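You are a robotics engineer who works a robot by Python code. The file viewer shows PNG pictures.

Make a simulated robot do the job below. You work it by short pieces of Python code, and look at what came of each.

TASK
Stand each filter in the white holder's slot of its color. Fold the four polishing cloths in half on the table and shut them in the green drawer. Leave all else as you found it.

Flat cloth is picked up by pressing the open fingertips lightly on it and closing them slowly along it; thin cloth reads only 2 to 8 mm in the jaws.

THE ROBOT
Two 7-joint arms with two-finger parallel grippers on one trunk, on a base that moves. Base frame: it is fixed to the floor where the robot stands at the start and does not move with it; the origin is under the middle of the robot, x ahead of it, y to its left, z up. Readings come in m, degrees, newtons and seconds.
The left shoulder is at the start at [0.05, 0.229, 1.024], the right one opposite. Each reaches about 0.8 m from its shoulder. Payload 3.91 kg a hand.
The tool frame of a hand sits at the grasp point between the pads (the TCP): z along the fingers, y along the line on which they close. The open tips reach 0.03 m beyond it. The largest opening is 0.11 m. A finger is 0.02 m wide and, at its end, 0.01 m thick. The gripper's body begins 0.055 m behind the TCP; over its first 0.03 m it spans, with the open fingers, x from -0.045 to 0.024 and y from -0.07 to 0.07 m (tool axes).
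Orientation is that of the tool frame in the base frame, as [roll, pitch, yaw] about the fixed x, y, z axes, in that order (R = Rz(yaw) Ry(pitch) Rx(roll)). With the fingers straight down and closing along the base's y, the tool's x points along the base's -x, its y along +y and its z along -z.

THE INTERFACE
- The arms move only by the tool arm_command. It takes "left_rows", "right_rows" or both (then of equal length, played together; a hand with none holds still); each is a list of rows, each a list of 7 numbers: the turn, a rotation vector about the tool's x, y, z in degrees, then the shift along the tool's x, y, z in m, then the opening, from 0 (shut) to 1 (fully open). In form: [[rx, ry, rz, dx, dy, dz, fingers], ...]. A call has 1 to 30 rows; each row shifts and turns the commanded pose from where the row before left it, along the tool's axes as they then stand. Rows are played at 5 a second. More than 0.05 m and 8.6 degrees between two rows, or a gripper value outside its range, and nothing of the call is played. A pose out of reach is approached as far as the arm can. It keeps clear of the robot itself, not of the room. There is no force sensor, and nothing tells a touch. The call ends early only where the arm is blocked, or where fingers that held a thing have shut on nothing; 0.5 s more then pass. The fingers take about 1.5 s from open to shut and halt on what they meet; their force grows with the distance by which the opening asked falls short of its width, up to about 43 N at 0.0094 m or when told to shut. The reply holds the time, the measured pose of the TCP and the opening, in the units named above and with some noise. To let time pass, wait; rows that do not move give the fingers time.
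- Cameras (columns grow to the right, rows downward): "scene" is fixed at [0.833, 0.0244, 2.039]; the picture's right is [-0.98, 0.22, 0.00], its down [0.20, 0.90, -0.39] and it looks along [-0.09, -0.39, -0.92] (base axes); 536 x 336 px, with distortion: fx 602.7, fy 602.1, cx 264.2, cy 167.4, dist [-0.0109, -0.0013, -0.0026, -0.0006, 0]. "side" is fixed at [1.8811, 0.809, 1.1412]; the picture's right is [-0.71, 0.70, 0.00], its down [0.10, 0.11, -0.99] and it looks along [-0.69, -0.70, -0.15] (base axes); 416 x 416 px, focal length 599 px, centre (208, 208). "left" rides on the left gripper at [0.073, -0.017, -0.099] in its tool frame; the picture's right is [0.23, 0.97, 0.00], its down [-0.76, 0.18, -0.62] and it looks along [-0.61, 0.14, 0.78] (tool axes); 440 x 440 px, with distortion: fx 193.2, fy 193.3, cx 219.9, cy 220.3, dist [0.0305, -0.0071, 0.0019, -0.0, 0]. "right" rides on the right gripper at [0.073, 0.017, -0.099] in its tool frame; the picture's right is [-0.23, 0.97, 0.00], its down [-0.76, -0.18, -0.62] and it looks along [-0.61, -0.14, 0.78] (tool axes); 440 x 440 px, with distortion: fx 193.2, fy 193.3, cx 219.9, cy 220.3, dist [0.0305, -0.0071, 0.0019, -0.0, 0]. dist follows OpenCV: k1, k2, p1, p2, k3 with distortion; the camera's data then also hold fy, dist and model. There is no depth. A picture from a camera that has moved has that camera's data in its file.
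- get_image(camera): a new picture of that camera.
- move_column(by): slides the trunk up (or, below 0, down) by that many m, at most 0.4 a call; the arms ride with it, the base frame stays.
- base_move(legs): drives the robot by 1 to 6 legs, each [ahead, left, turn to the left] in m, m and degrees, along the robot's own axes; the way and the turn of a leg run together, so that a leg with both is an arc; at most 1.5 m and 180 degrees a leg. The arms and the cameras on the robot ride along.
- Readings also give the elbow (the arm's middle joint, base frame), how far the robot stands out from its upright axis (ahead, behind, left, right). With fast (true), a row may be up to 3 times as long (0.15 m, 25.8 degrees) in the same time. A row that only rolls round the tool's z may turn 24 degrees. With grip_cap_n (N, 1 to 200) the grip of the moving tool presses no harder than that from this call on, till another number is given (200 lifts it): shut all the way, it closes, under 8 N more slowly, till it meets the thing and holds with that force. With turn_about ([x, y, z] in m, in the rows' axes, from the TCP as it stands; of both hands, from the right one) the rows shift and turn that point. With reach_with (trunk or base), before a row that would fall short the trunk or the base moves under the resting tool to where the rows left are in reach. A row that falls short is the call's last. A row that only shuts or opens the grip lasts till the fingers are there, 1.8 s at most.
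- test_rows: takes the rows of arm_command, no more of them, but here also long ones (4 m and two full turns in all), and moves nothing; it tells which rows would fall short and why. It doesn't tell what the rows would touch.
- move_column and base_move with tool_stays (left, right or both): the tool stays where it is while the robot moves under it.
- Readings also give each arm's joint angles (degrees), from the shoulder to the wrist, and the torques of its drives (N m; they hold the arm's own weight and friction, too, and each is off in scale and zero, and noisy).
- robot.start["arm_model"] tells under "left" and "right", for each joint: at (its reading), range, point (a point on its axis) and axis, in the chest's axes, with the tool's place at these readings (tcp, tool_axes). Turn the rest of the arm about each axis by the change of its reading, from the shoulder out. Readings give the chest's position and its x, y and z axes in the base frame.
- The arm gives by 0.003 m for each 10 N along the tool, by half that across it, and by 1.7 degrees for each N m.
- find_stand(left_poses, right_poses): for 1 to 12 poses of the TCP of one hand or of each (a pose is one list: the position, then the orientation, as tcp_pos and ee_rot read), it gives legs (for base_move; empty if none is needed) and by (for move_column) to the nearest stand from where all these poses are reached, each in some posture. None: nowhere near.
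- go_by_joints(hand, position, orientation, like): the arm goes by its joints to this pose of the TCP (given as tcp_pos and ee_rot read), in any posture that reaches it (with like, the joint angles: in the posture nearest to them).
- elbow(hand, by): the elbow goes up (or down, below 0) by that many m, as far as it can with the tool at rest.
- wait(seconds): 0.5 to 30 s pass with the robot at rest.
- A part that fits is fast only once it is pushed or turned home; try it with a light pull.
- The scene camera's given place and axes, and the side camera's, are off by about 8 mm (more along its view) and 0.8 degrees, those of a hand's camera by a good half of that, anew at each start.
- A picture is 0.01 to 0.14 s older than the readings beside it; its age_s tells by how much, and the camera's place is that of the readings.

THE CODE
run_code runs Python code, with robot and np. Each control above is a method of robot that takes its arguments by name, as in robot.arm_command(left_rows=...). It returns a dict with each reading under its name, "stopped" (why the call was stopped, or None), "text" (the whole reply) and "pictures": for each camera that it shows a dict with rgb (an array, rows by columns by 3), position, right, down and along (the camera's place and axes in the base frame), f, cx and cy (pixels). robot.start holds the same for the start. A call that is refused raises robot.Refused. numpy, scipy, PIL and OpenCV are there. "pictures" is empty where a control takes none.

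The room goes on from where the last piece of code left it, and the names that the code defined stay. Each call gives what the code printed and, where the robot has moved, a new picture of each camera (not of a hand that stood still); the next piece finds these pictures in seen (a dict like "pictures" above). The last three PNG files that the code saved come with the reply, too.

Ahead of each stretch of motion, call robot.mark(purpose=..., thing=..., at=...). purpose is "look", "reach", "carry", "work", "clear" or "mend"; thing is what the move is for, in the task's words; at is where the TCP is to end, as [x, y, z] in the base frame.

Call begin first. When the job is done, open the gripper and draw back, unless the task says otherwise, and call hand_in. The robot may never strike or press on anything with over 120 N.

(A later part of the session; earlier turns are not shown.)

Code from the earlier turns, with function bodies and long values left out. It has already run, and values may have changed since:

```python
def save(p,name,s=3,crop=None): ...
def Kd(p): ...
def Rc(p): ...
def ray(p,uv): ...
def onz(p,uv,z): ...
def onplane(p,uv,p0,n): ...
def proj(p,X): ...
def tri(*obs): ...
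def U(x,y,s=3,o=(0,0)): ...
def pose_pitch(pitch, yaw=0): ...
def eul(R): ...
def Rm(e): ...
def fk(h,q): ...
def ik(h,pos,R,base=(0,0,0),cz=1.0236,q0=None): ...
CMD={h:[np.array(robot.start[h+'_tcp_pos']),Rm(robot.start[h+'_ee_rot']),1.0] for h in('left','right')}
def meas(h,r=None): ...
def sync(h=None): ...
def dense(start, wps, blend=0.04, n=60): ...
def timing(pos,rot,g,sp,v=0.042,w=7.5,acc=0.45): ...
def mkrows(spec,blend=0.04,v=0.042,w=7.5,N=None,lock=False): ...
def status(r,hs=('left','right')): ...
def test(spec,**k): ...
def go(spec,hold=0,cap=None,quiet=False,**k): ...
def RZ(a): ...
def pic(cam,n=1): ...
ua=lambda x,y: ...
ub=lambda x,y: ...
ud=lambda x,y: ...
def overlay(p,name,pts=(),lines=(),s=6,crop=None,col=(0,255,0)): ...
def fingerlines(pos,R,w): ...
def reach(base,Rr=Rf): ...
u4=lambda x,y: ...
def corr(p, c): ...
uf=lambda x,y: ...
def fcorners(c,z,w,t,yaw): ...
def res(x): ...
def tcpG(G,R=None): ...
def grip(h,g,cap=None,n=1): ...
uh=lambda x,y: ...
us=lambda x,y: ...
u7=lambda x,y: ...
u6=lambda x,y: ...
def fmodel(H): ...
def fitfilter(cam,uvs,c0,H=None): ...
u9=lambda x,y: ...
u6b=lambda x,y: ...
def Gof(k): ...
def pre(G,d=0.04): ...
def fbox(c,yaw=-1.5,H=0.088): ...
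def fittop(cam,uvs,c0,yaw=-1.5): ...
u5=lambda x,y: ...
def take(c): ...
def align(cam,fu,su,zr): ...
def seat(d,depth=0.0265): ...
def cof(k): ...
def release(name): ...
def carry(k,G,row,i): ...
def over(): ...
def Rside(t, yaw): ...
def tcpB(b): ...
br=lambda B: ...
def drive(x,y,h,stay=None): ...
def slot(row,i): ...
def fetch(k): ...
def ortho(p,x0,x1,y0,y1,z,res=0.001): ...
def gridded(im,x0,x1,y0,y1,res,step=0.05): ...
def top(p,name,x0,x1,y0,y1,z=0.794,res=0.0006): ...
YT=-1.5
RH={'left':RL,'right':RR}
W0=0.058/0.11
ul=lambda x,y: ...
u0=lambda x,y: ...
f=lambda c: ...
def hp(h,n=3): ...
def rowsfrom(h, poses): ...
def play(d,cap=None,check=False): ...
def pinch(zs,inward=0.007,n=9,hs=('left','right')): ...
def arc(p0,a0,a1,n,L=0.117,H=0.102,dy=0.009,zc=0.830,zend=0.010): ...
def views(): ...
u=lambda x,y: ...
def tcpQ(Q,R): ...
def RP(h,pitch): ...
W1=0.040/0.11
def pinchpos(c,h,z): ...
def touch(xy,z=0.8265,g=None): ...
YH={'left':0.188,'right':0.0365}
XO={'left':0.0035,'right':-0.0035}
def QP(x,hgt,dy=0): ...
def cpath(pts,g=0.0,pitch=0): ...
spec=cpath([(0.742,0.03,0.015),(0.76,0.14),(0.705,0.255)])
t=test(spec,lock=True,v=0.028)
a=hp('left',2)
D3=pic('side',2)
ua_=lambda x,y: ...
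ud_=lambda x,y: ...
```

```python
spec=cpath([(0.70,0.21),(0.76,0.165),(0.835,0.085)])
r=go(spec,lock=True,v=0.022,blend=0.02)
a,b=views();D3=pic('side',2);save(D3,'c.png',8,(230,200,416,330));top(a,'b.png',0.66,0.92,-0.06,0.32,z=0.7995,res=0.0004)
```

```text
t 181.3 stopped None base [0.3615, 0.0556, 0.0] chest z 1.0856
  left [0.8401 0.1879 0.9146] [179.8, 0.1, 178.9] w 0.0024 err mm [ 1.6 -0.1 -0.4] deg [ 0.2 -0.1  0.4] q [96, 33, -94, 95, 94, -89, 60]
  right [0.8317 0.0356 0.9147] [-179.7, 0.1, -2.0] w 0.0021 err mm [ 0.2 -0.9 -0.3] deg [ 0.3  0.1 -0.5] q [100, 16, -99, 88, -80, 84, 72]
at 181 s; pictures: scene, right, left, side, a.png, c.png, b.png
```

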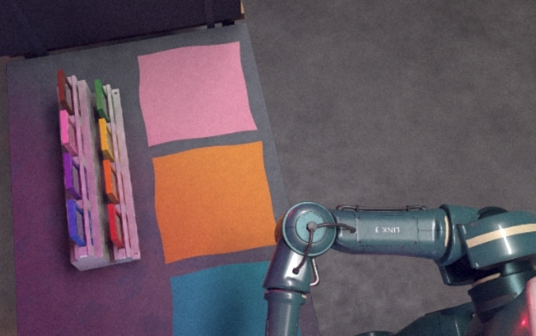

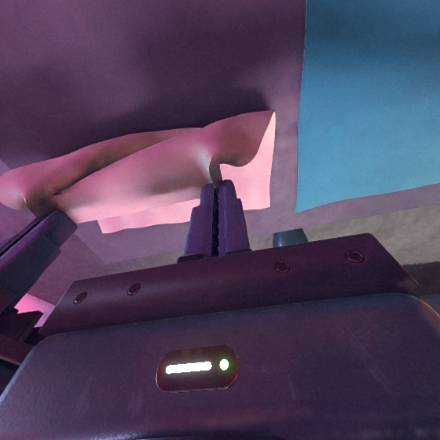

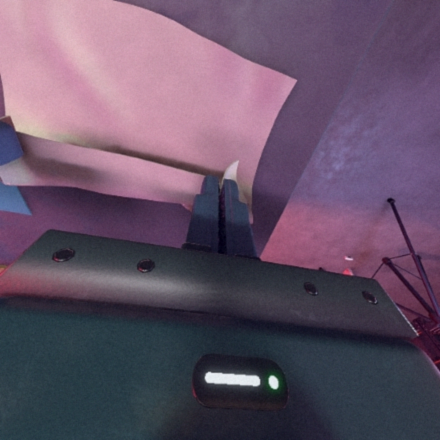

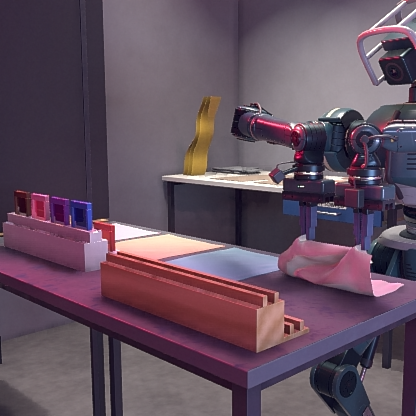

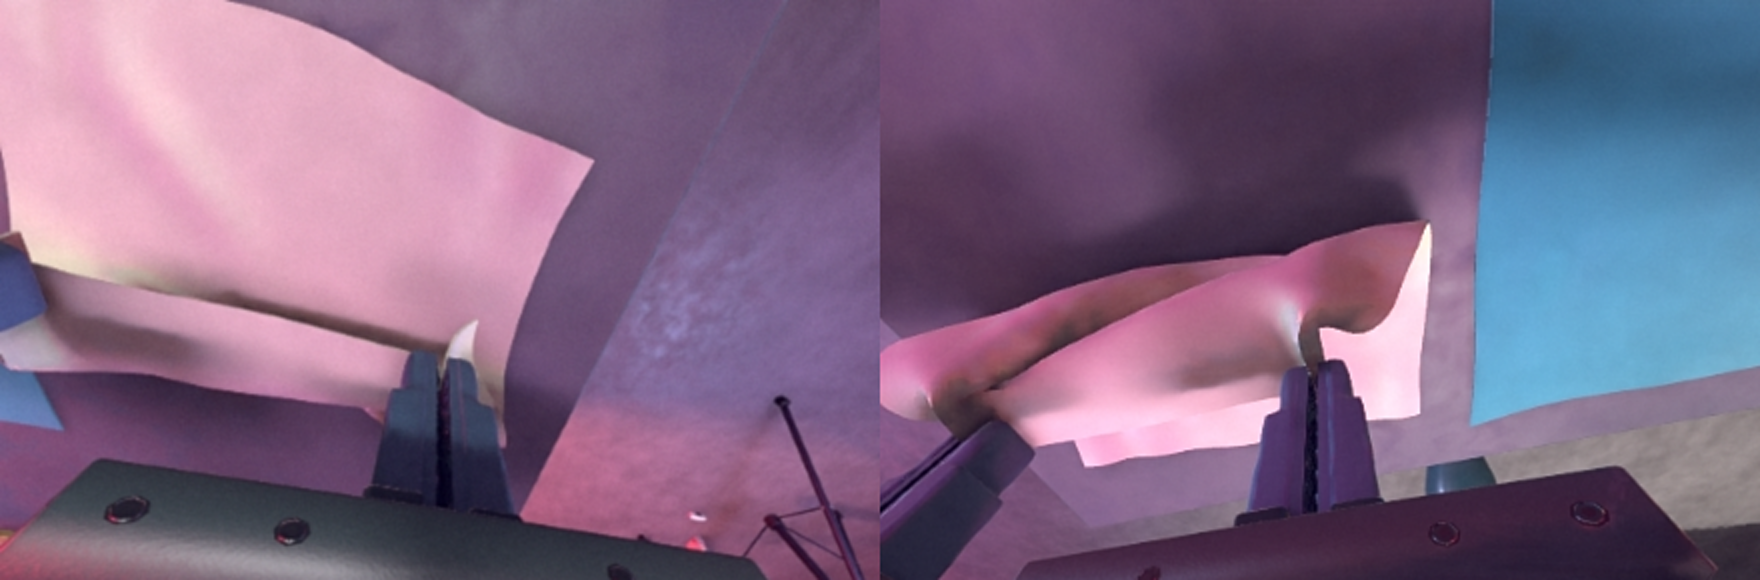

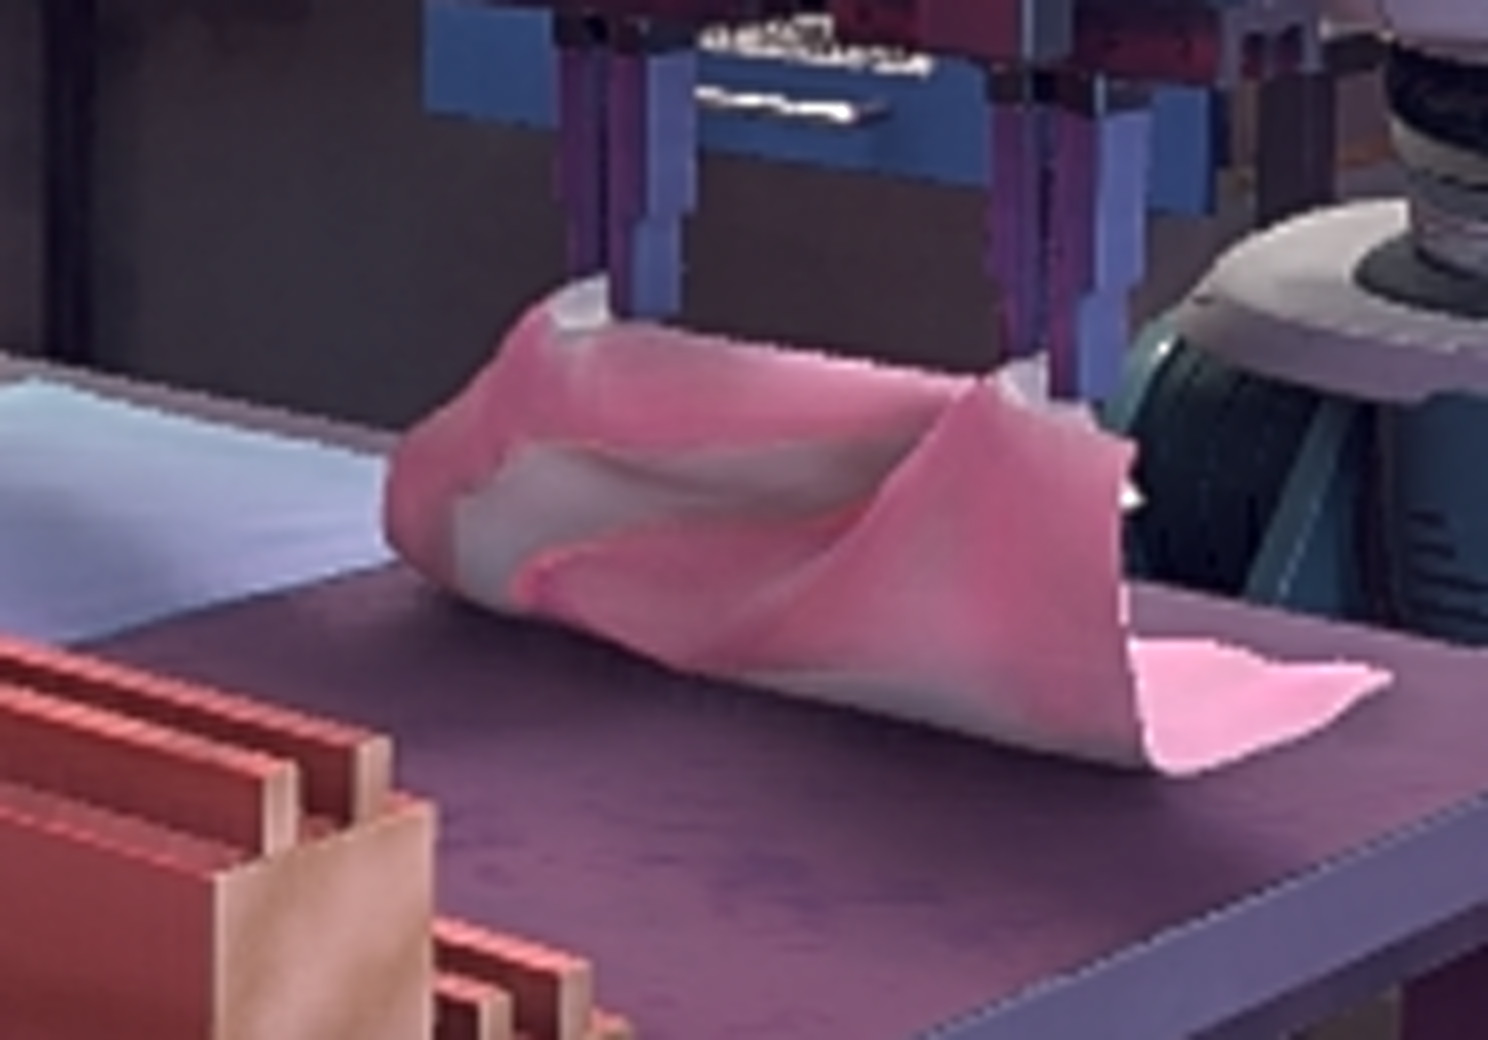

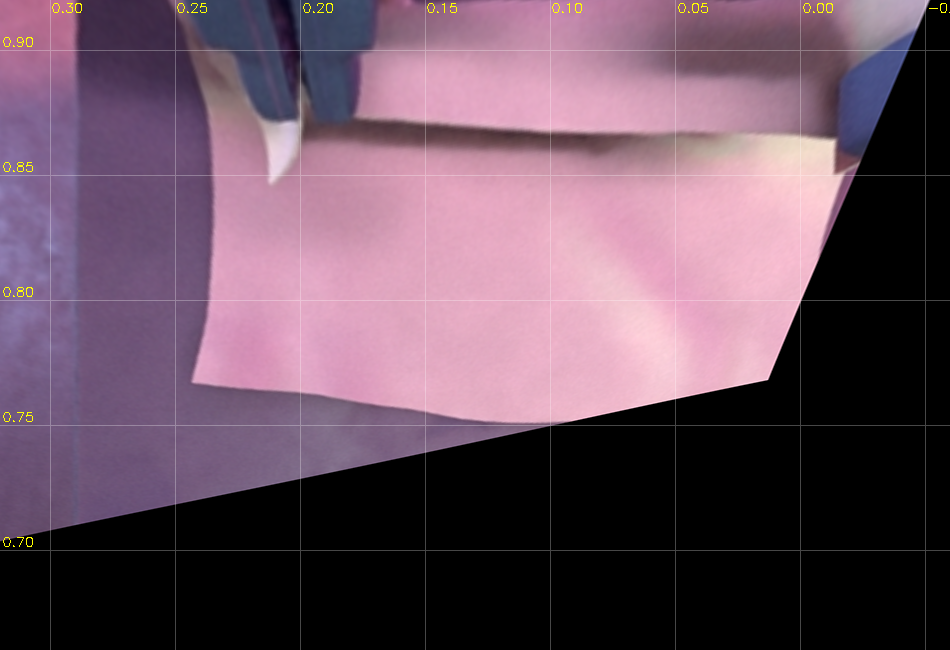

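```python
cr=onz(b,(270,206.5),0.7995);print(cr,onz(b,U(1086-880,467,2),0.7995))
spec=cpath([(0.828,0.05),(0.795,0.018),(0.772,0.008)])
r=go(spec,lock=True,v=0.016,blend=0.015)
a,b=views();top(a,'b.png',0.68,0.92,-0.06,0.32,z=0.8005,res=0.0004);top(b,'c.png',0.68,0.92,-0.1,0.28,z=0.8005,res=0.0004)
```

```text
[ 0.744  -0.0098  0.7995] [0.7621 0.2367 0.7995]
t 184.1 stopped None base [0.3615, 0.0556, 0.0] chest z 1.0838
  left [0.7771 0.1873 0.8383] [-179.9, 0.0, 178.8] w 0.0024 err mm [ 1.6 -0.7  0.3] deg [-0.1  0.   0.3] q [90, 38, -100, 110, 86, -80, 71]
  right [0.7686 0.0364 0.838 ] [-179.6, 0.0, -1.9] w 0.0021 err mm [ 0.1 -0.1  0. ] deg [ 0.4 -0.  -0.4] q [95, 18, -106, 102, -88, 75, 84]
at 184 s; pictures: scene, right, left, side, a.png, b.png, c.png
```

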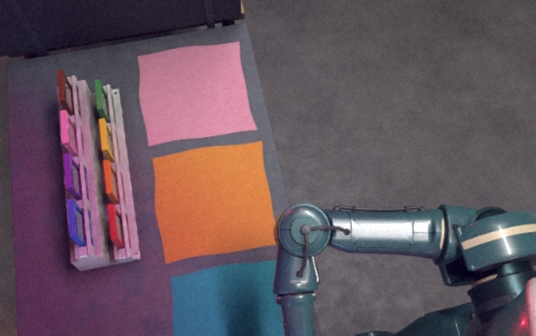

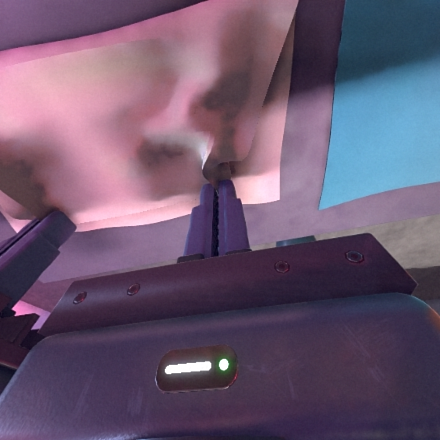

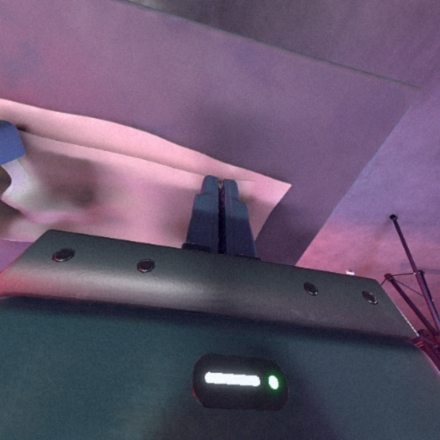

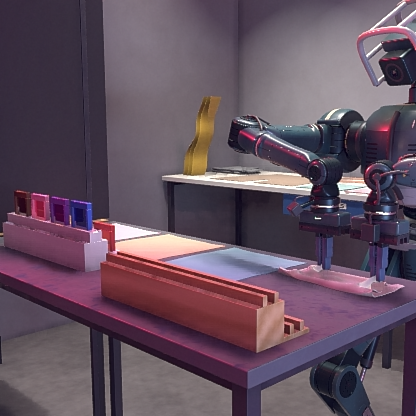

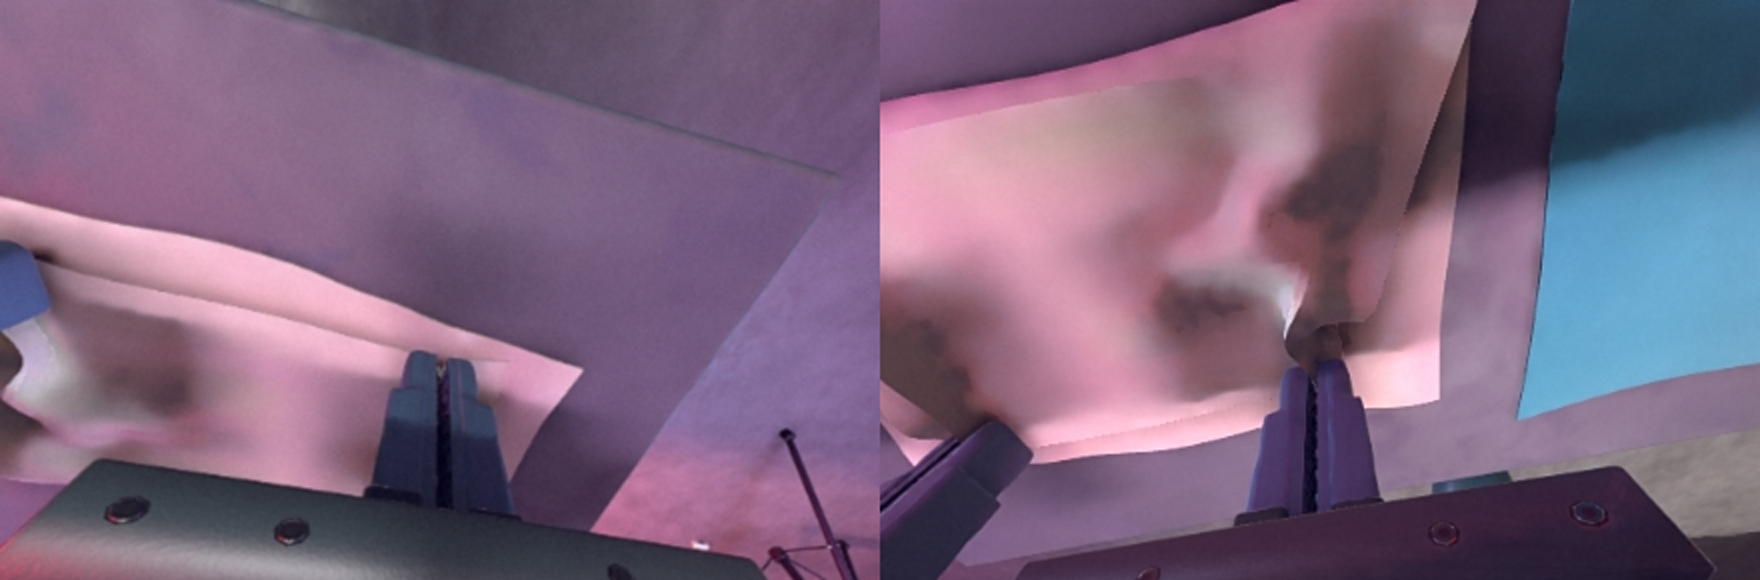

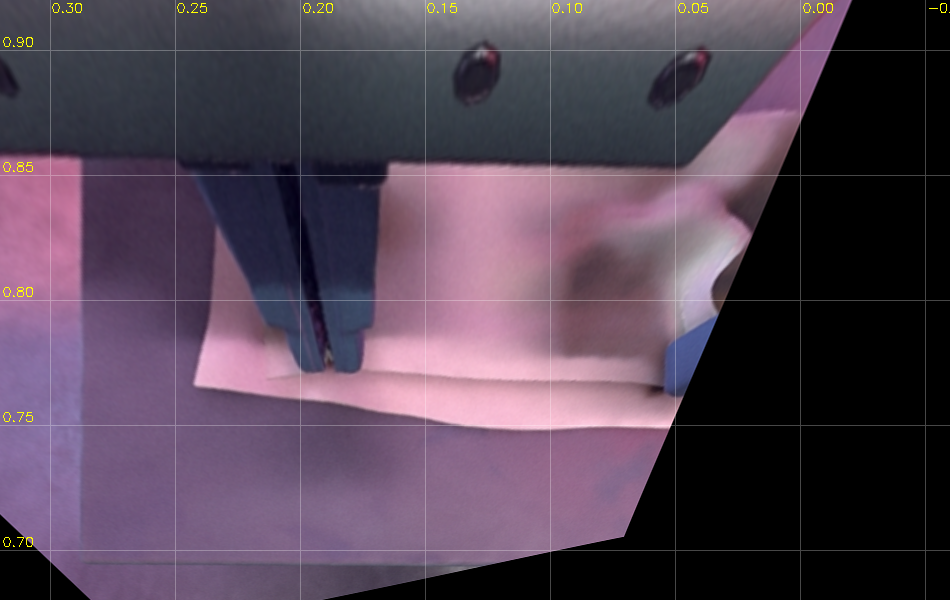

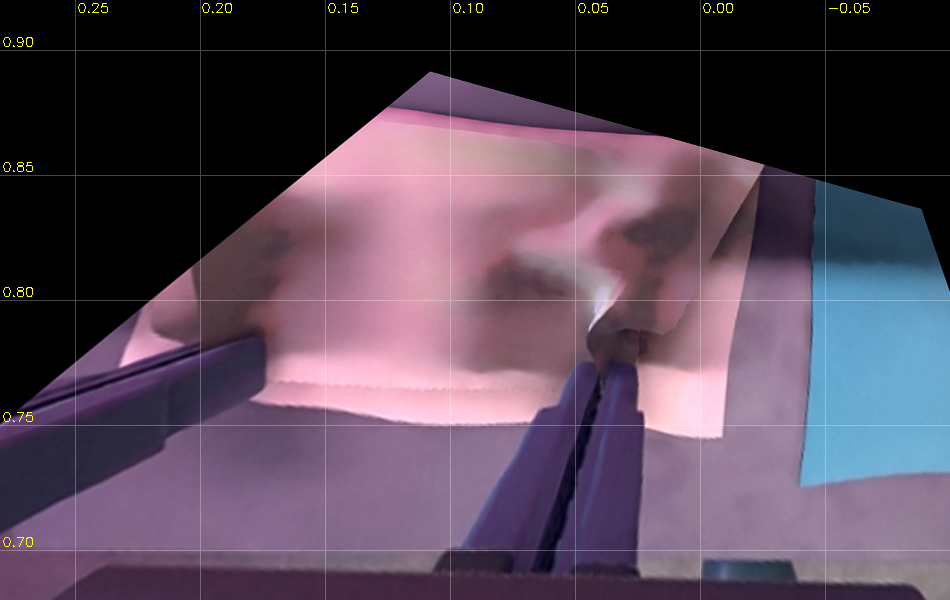

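```python
def unpinch(xy,z=0.8292,w=0.032,out=0.015,n=5):
    spec={h:[(np.r_[xy[h],0.837],RH[h],0.0,0.01),(np.r_[xy[h],z],RH[h],0.0,0.007)] for h in xy}
    go(spec,blend=0.004,lock=True)
    d={}
    for h in xy:
        p,R,g=CMD[h];sg=1 if h=='left' else -1
        ps=[(p+RZ(YT)@np.array([0,sg*out*max(0,i-1)/n,0]),R,min(1,i/n)*w/0.11) for i in range(1,n+2)]
        e=ps[-1];ps+=[(e[0]+[0,0,dz],R,e[2]) for dz in(0.004,0.016,0.036,0.05)];d[h]=ps
    return play(d)
r=unpinch({'left':[0.7705,0.188],'right':[0.754,0.036]})
a,b=views();D3=pic('side',2);save(D3,'c.png',11,(270,245,416,305));top(b,'b.png',0.68,0.92,-0.1,0.28,z=0.8015,res=0.0004)
```

```text
t 185.0 stopped None base [0.3615, 0.0556, 0.0] chest z 1.084
  left [0.7718 0.187  0.8308] [-179.9, 0.1, 178.8] w 0.0024 err mm [ 1.3 -1.   1.6] deg [-0.1 -0.1  0.3] q [89, 38, -100, 111, 85, -80, 72]
  right [0.7549 0.0364 0.8319] [-179.9, -0.1, -1.9] w 0.0021 err mm [0.9 0.4 2.7] deg [ 0.1 -0.1 -0.4] q [95, 18, -106, 105, -90, 74, 87]
t 188.7 stopped None base [0.3615, 0.0556, 0.0] chest z 1.0838
  left [0.7721 0.2028 0.8796] [-179.9, 0.1, 178.9] w 0.0318 err mm [ 1.2 -0.2  0.4] deg [-0.1 -0.1  0.4] q [93, 42, -97, 113, 90, -85, 70]
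  right [0.7539 0.0212 0.8786] [-179.8, 0.0, -1.9] w 0.0322 err mm [ 0.3  0.2 -0.6] deg [ 0.2 -0.  -0.4] q [99, 22, -103, 108, -85, 78, 86]
at 189 s; pictures: scene, right, left, side, a.png, c.png, b.png
```

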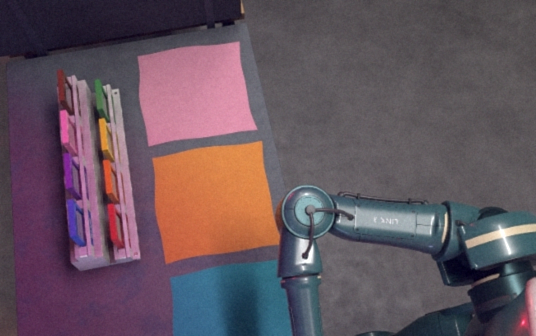

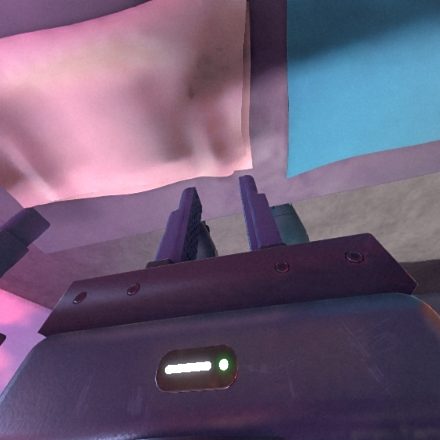

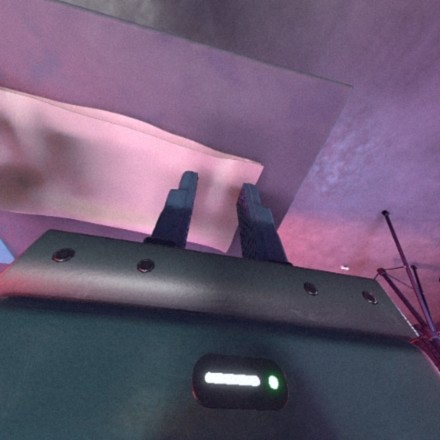

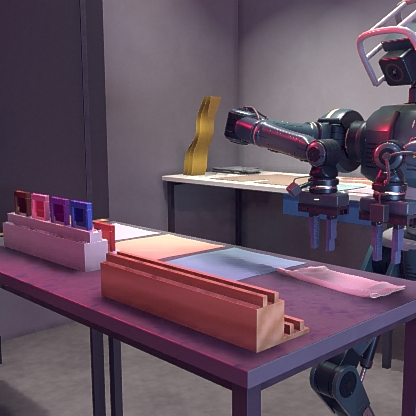

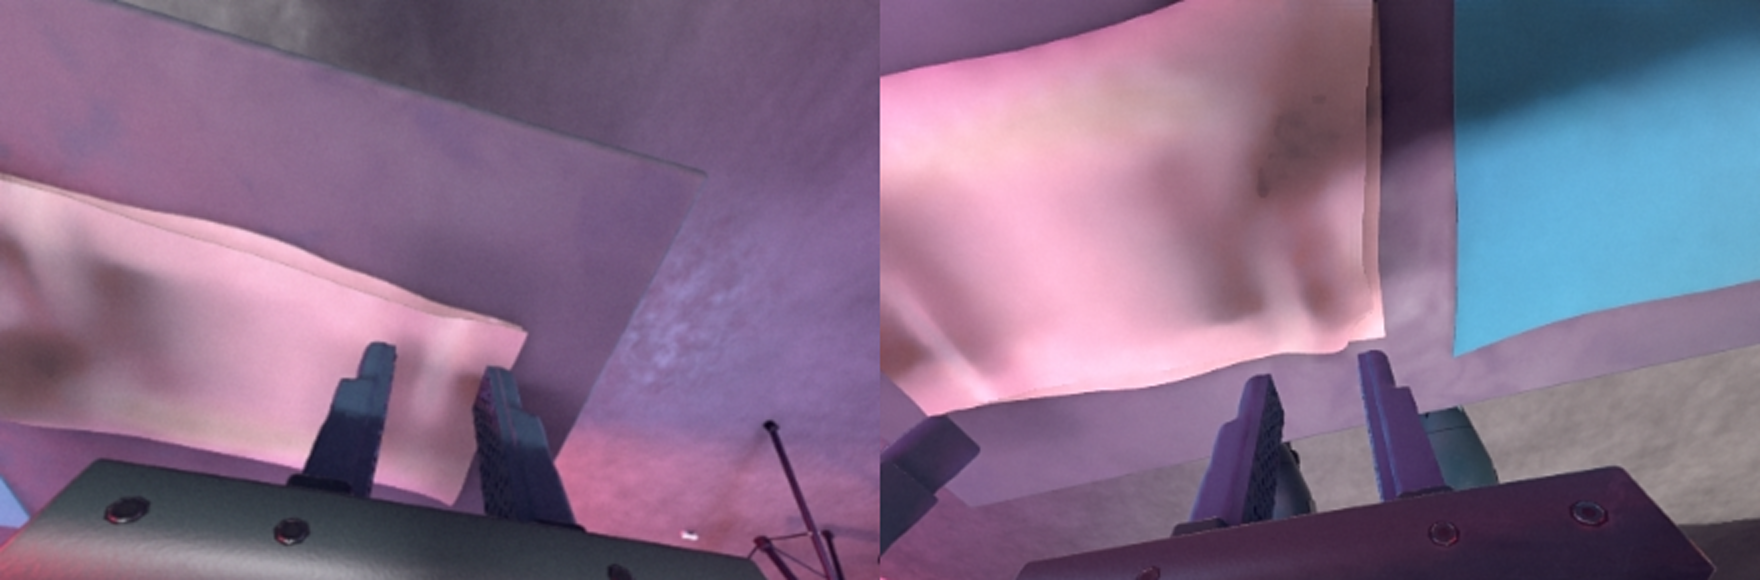

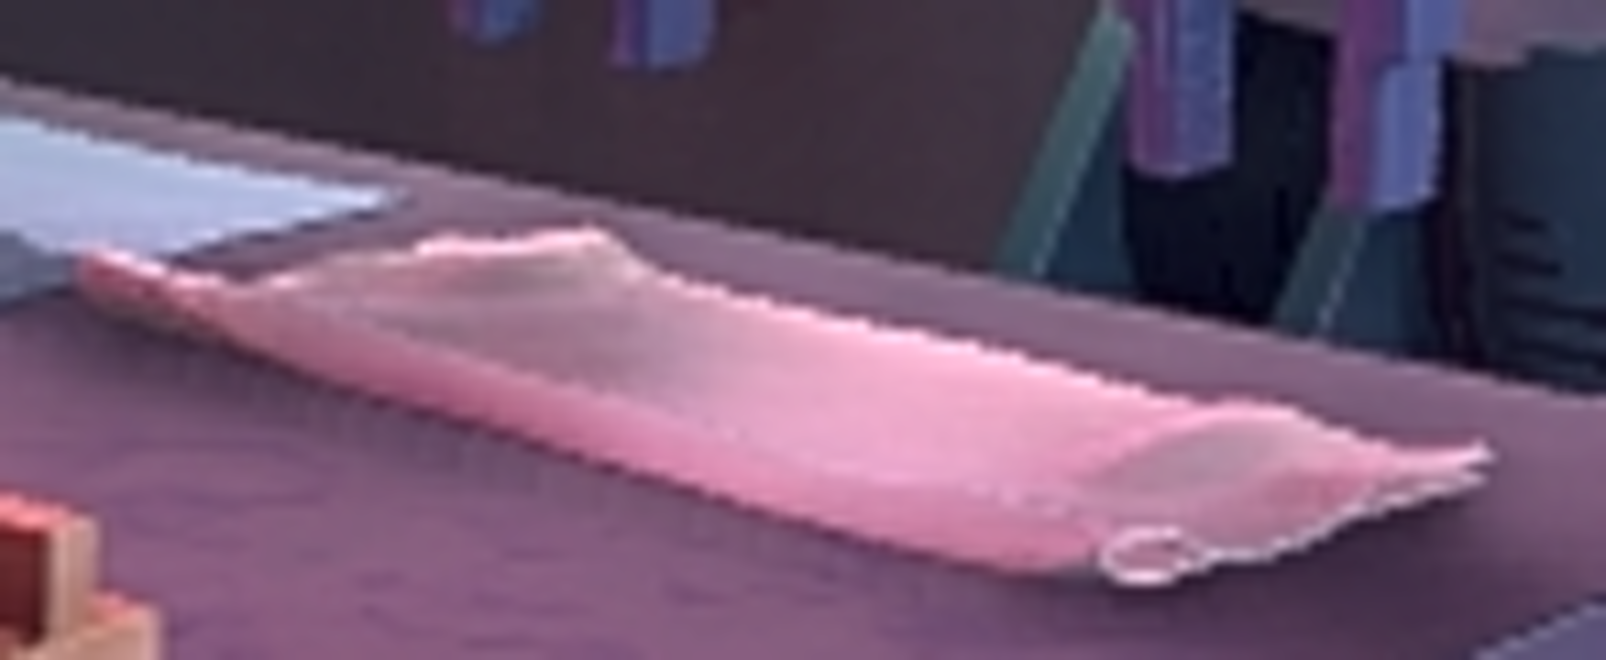

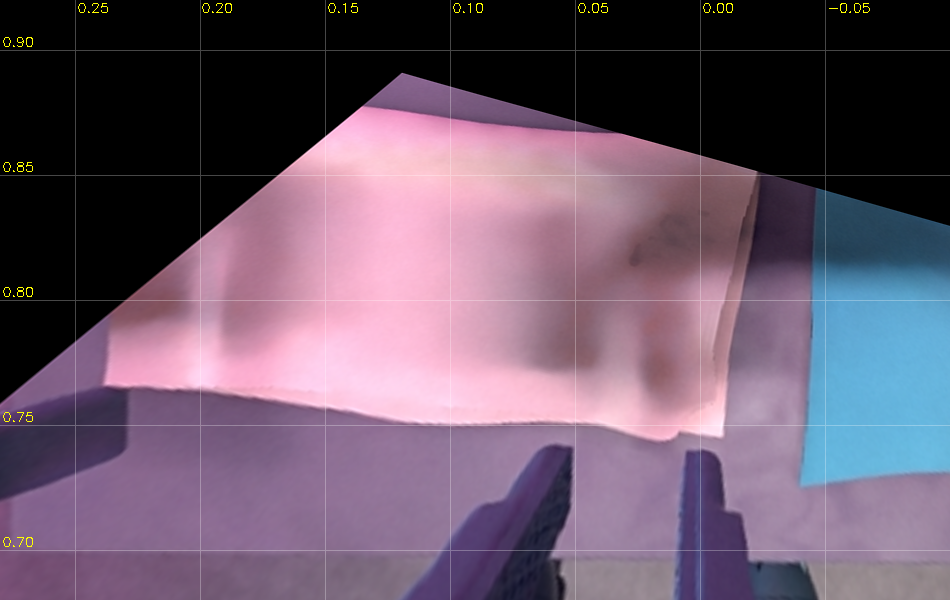

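```python
robot.mark(purpose='reach',thing='polishing cloth (teal)',at=[0.733,-0.162,0.825])
r=drive(0.338,-0.217,0)
def hover(xy,z=0.858):
    r=go({h:[(np.r_[xy[h],z],RH[h],W0)] for h in xy},lock=True,v=0.02,hold=1)
    a=hp('left');b=hp('right');yc=(xy['left'][1]+xy['right'][1])/2;xc=xy['left'][0]
    top(a,'b.png',xc-0.08,xc+0.08,yc-0.05,yc+0.2,z=0.7995,res=0.00025);top(b,'c.png',xc-0.08,xc+0.08,yc-0.2,yc+0.05,z=0.7995,res=0.00025)
    return a,b
a,b=hover({'left':[0.738,-0.070],'right':[0.729,-0.253]})
```

```text
t 191.8 stopped None base [0.3397, -0.2134, 0.3] chest z 1.0838
  left [ 0.7493 -0.0666  0.8796] [-179.9, 0.1, 179.0] w 0.0318 err mm [0. 0. 0.] deg [0. 0. 0.] q [93, 42, -97, 113, 90, -85, 70]
  right [ 0.7316 -0.2484  0.8786] [-179.8, 0.0, -1.9] w 0.0322 err mm [0. 0. 0.] deg [0. 0. 0.] q [99, 22, -103, 108, -85, 78, 86]
t 193.0 stopped None base [0.3396, -0.2137, 0.3] chest z 1.0838
  left [ 0.7383 -0.0704  0.8578] [-180.0, 0.1, 178.7] w 0.0577 err mm [ 0.3 -0.4 -0.2] deg [-0.  -0.1  0.2] q [91, 42, -98, 115, 87, -83, 72]
  right [ 0.7293 -0.2536  0.8584] [-179.8, 0.0, -1.3] w 0.0577 err mm [ 0.3 -0.6  0.4] deg [ 0.2 -0.   0.2] q [97, 23, -104, 108, -87, 77, 86]
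at 193 s; pictures: scene, right, left, side, b.png, c.png
```

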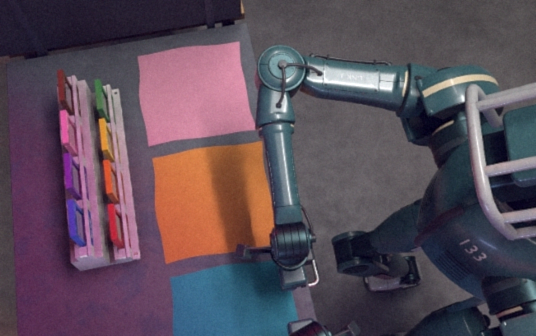

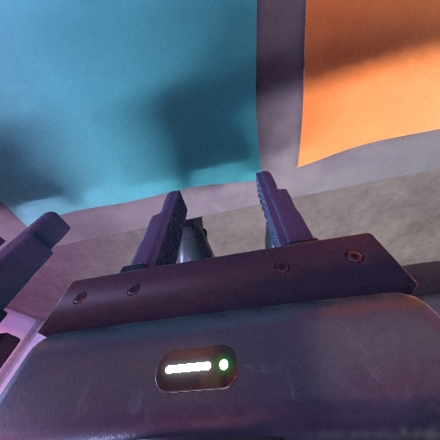

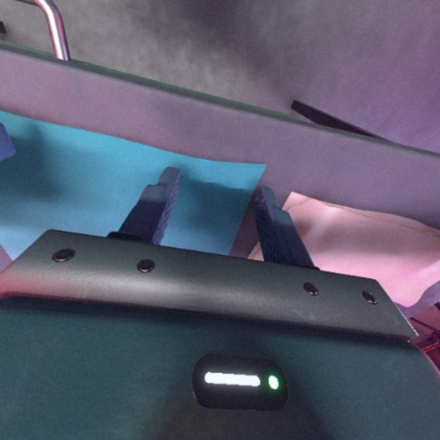

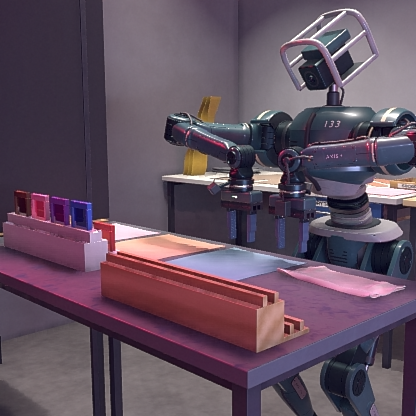

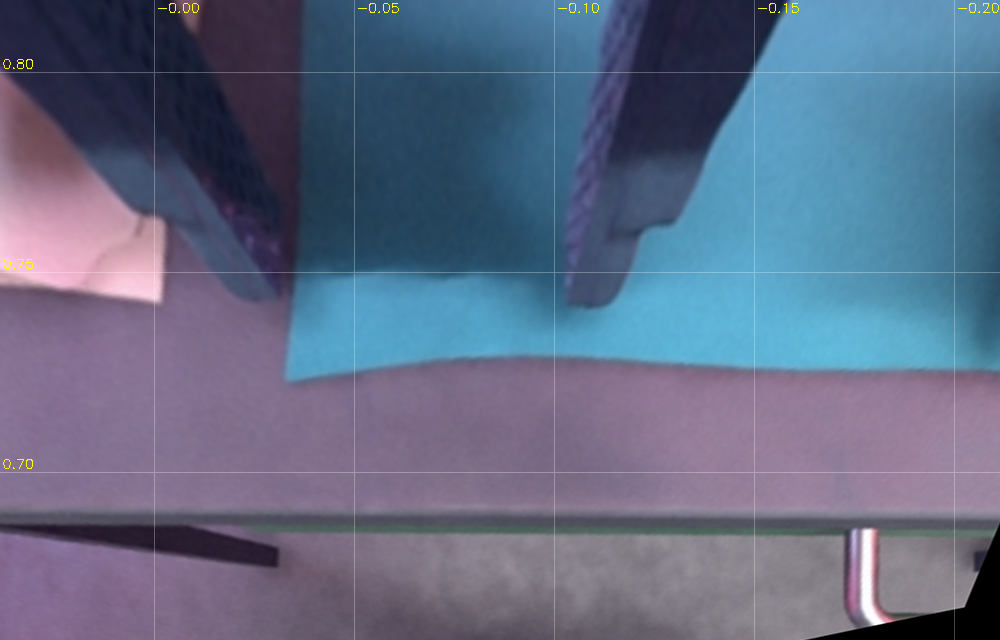

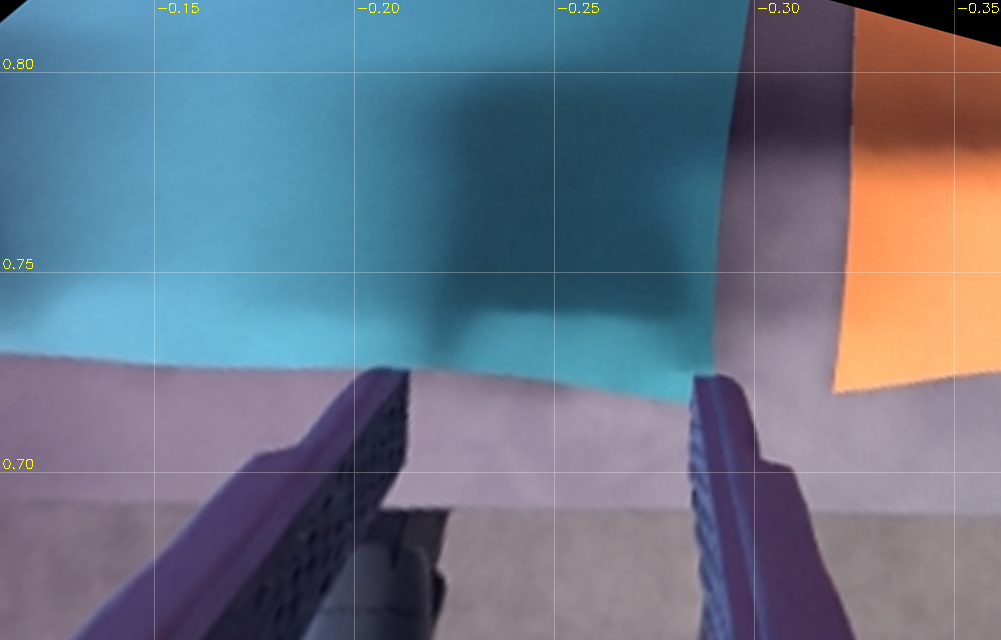

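```python
import inspect
print(CMD)
print(W0,W1,YH,XO,YT)
L,R_=views()
```

```text
{'left': [array([ 0.738, -0.07 ,  0.858]), array([[-0.9997,  0.0262, -0.    ],
       [ 0.0262,  0.9997,  0.    ],
       [ 0.    ,  0.    , -1.    ]]), 0.5272727272727273], 'right': [array([ 0.729, -0.253,  0.858]), array([[ 0.9997, -0.0262, -0.    ],
       [-0.0262, -0.9997, -0.    ],
       [ 0.    ,  0.    , -1.    ]]), 0.5272727272727273]}
0.5272727272727273 0.36363636363636365 {'left': 0.188, 'right': 0.0365} {'left': 0.0035, 'right': -0.0035} -1.5
at 193 s; pictures: a.png
```

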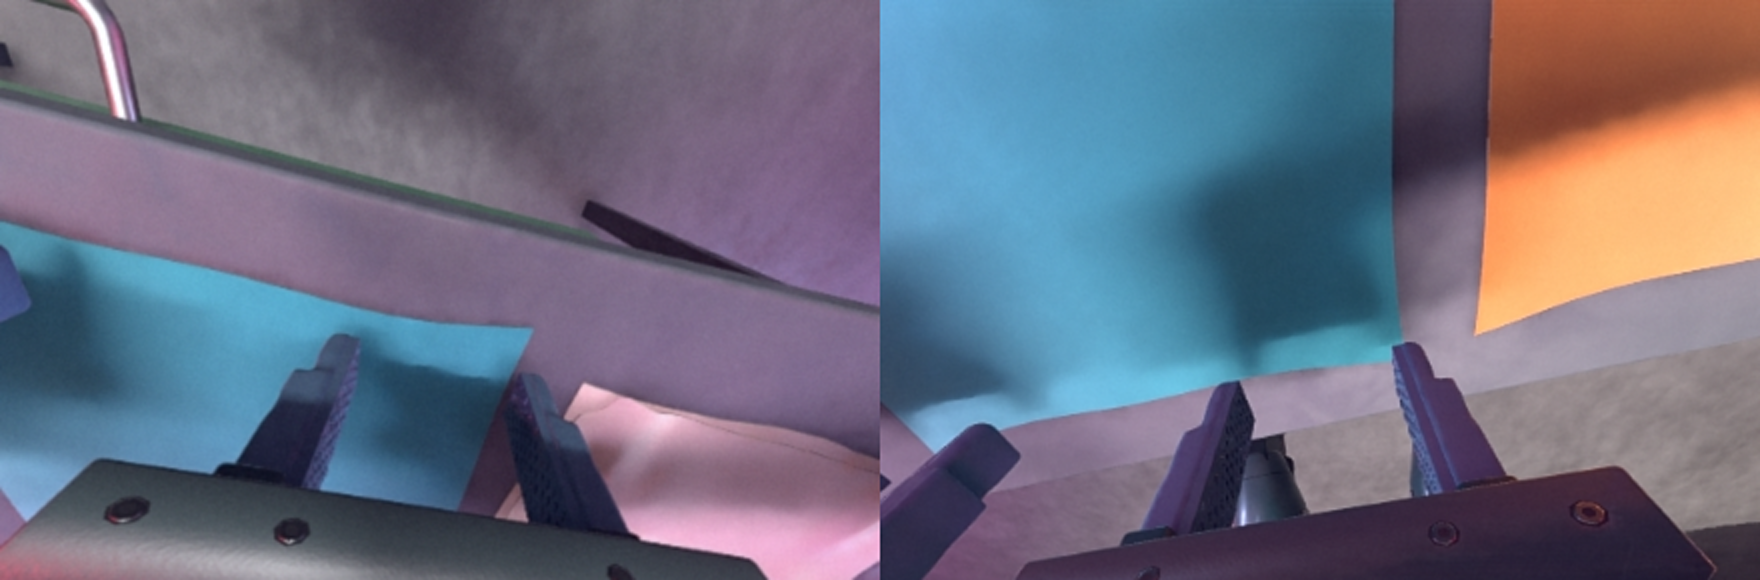

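```python
robot.mark(purpose='reach',thing='teal polishing cloth',at=[0.736,-0.082,0.829])
xy={'left':[0.736,-0.071],'right':[0.730,-0.253]}
zm=touch(xy,z=0.8255,g=W0);print(zm)
r=pinch({'left':0.8245,'right':0.826},inward=0.011,n=10)
L,R_=views()
```

```text
t 194.2 stopped None base [0.3396, -0.2137, 0.3] chest z 1.0842
  left [ 0.7357 -0.0719  0.8296] [179.9, 0.3, 178.7] w 0.0577 err mm [-0.3 -0.9  4.1] deg [ 0.1 -0.3  0.2] q [88, 41, -100, 114, 83, -81, 73]
  right [ 0.7299 -0.253   0.8305] [180.0, -0.3, -1.3] w 0.0577 err mm [-0.1  0.   5. ] deg [-0.  -0.3  0.2] q [94, 22, -107, 107, -91, 74, 86]
{'left': np.float64(0.8296), 'right': np.float64(0.8305)}
Traceback (most recent call last):
  File "code69", line 4, in <module>
    r=pinch({'left':0.8245,'right':0.826},inward=0.011,n=10)
  File "code50", line 28, in pinch
    return play(d,cap=200,check=True)
  File "code50", line 12, in play
    t=robot.test_rows(**rows)
Refused: give rows for one hand, or as many for the one as for the other
at 194 s; pictures: scene, right, left, side
```

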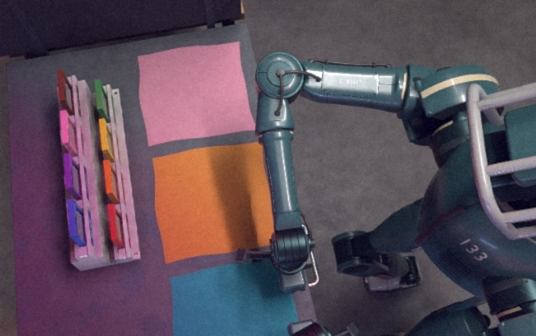

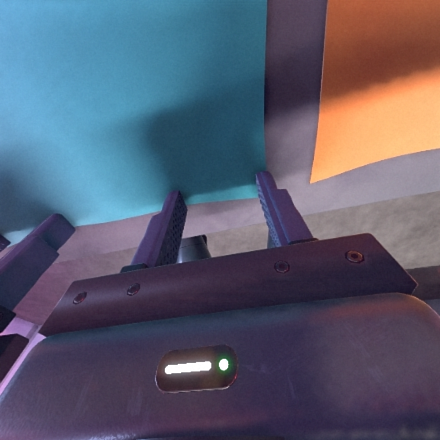

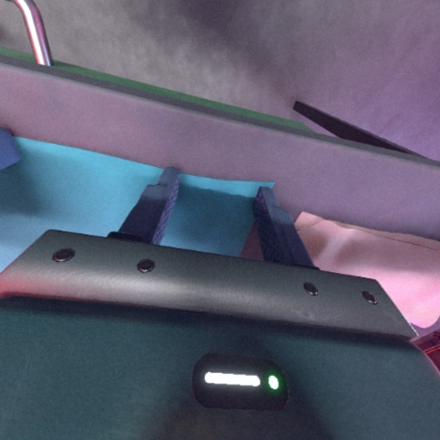

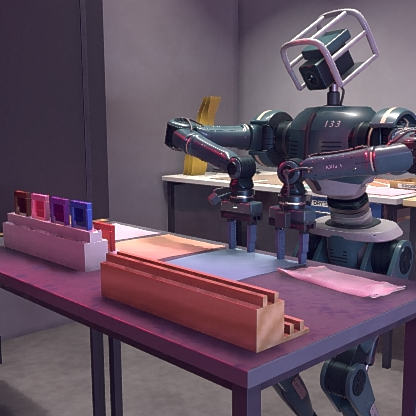

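```python
def pinch(zs,inward=0.011,n=10,hs=('left','right')):
    d={};lead=any(abs(CMD[h][0][2]-zs[h])>0.0016 for h in hs)
    for h in hs:
        p,R,g=CMD[h];sg=-1 if h=='left' else 1;p=p.copy();p[2]=zs[h]
        ps=[(p,R,g)]*(1 if lead else 0)
        for i in range(1,n+1): ps.append((p+RZ(YT)@np.array([0,sg*inward*i/n,0]),R,g*(1-i/n)))
        ps+=[ps[-1]]*2;d[h]=ps
    return play(d,cap=200,check=True)
r=pinch({'left':0.8245,'right':0.826},inward=0.011,n=10)
L,R_=views()
```

```text
t 196.7 stopped None base [0.3396, -0.2137, 0.3] chest z 1.0838
  left [ 0.7363 -0.0829  0.8295] [179.8, 0.3, 178.5] w 0.0024 err mm [ 0.6 -0.9  5. ] deg [ 0.2 -0.3  0. ] q [87, 39, -99, 114, 83, -81, 74]
  right [ 0.73   -0.241   0.8317] [-179.5, -0.3, -1.1] w 0.0084 err mm [-0.3  1.   5.7] deg [ 0.5 -0.3  0.4] q [94, 20, -106, 106, -91, 74, 87]
at 197 s; pictures: scene, right, left, side, a.png
```

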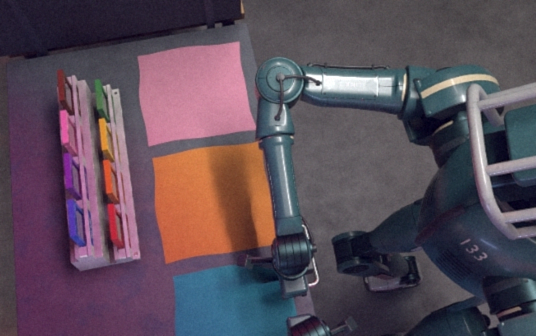

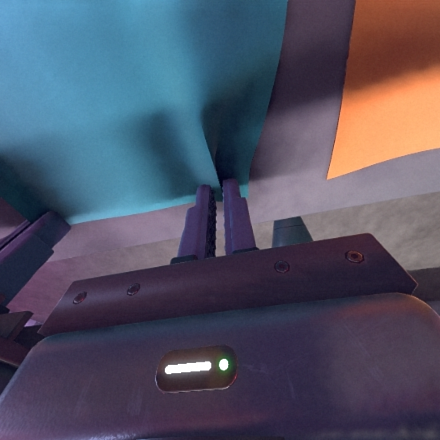

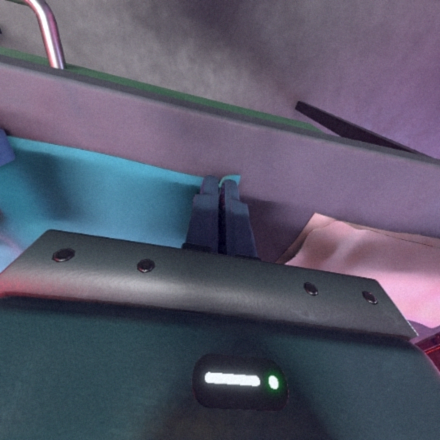

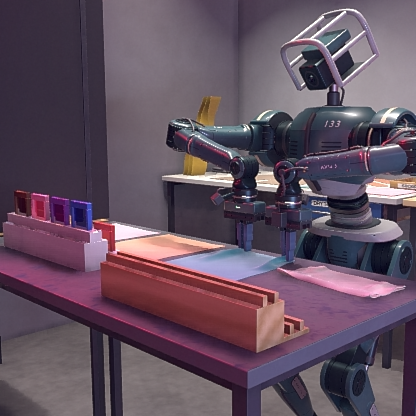

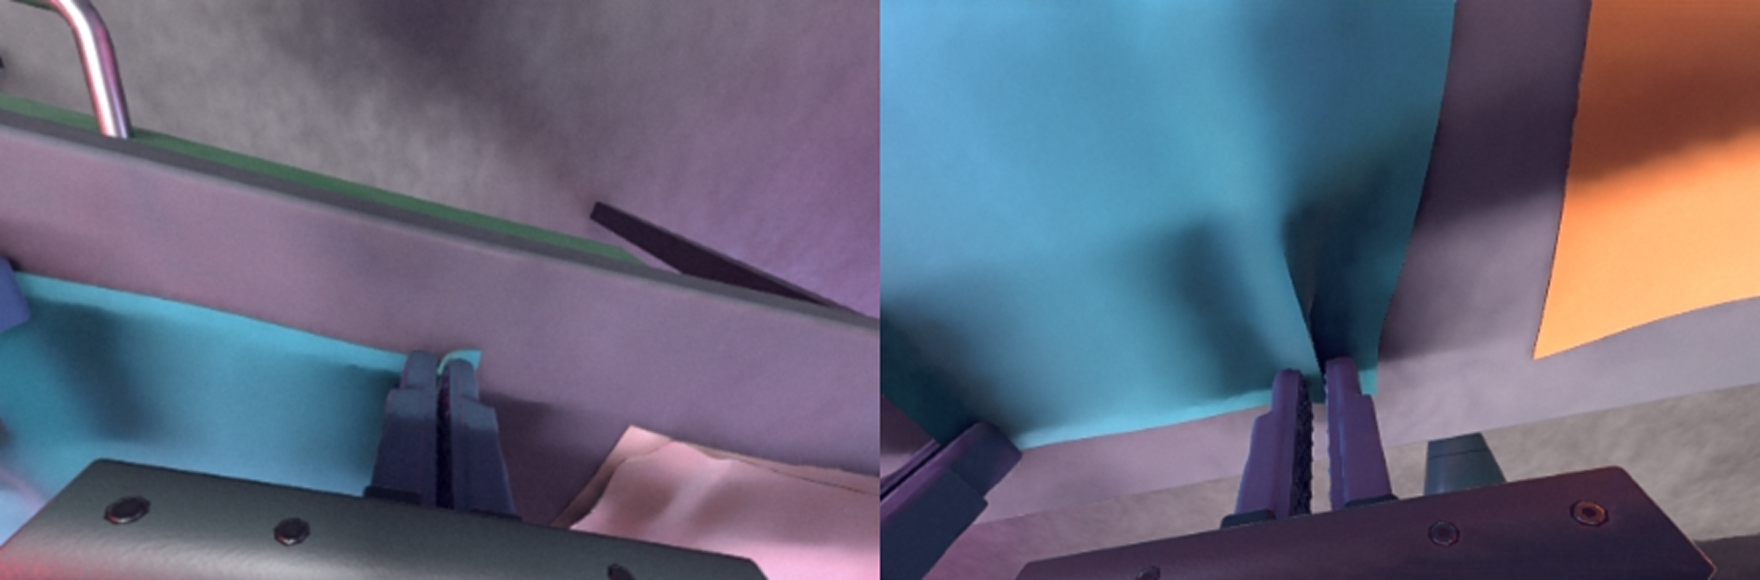

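```python
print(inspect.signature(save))
a=hp('left',5);b=hp('right',5)
from PIL import Image
A=Image.fromarray(a['rgb'][140:240,170:270].astype(np.uint8)).resize((800,800),Image.BICUBIC)
B=Image.fromarray(b['rgb'][140:240,170:270].astype(np.uint8)).resize((800,800),Image.BICUBIC)
Image.fromarray((255*(np.hstack([np.array(A),np.array(B)])/255.)**0.7).astype(np.uint8)).save('a.png')
r=robot.get_image(camera='right');print(r['text'][:1500])
```

```text
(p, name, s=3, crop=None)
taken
at 197 s; pictures: a.png
```

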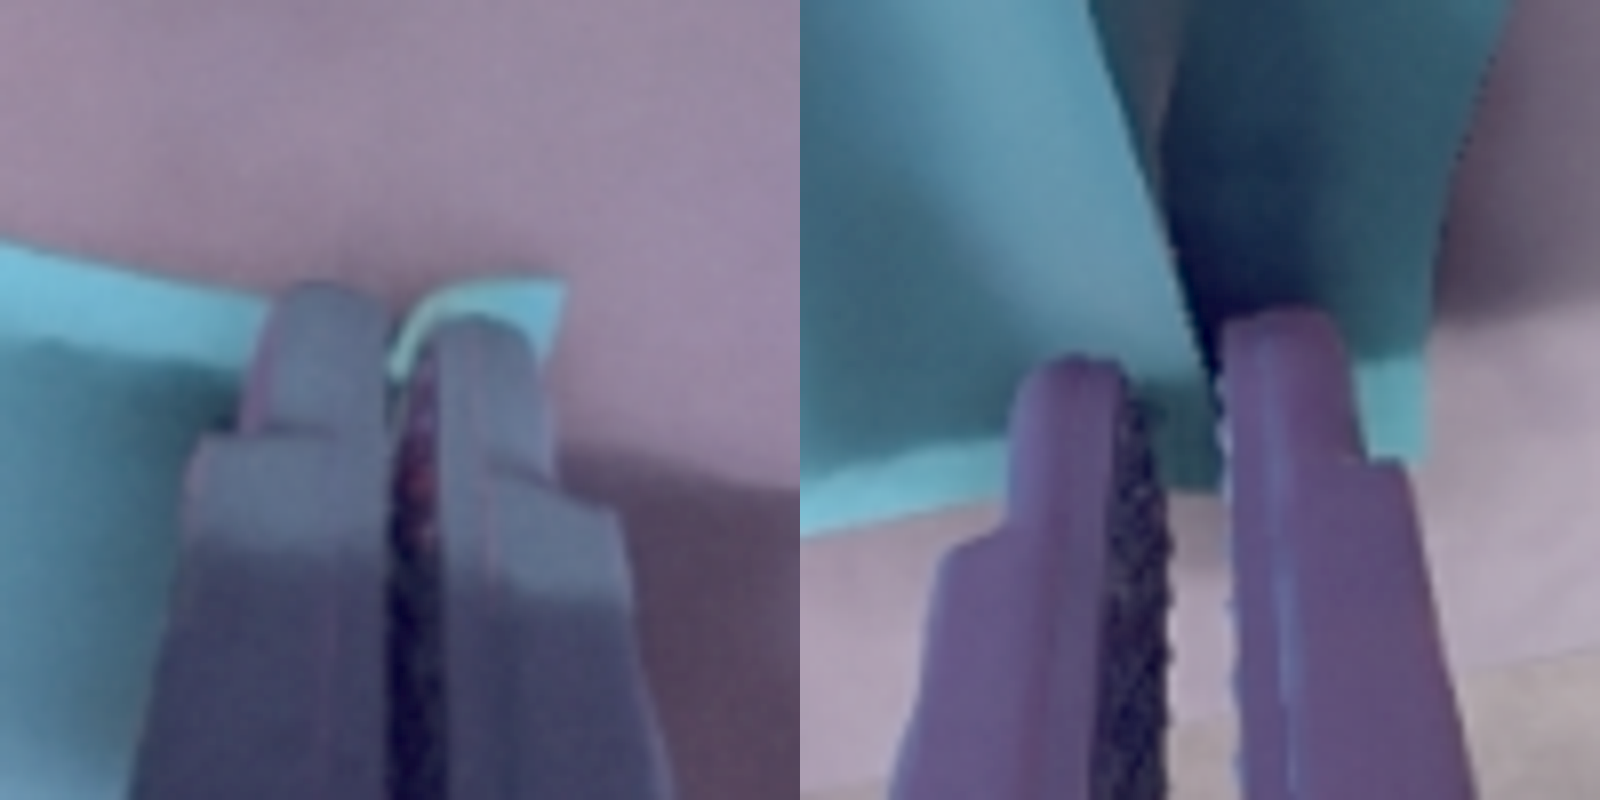

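```python
YH={'left':-0.0825,'right':-0.2415};XO={'left':0.003,'right':-0.003}
robot.mark(purpose='work',thing='teal polishing cloth',at=[0.70,-0.0825,1.07])
r=go(cpath([(0.7335,0.004,0.005),(0.740,0.035,0.015)]),v=0.028,lock=True,blend=0.004)
L,R_=views()
```

```text
t 198.3 stopped None base [0.3396, -0.2137, 0.3] chest z 1.0844
  left [ 0.7427 -0.0858  0.8653] [-179.5, 0.1, 178.4] w 0.0024 err mm [-0.3 -3.3  0.3] deg [-0.5 -0.1 -0.1] q [92, 39, -98, 113, 89, -83, 72]
  right [ 0.737  -0.24    0.8656] [-179.4, 0.0, -1.3] w 0.0018 err mm [0.  1.5 0.6] deg [ 0.6 -0.   0.2] q [98, 21, -104, 105, -86, 77, 85]
at 198 s; pictures: scene, right, left, side, a.png
```

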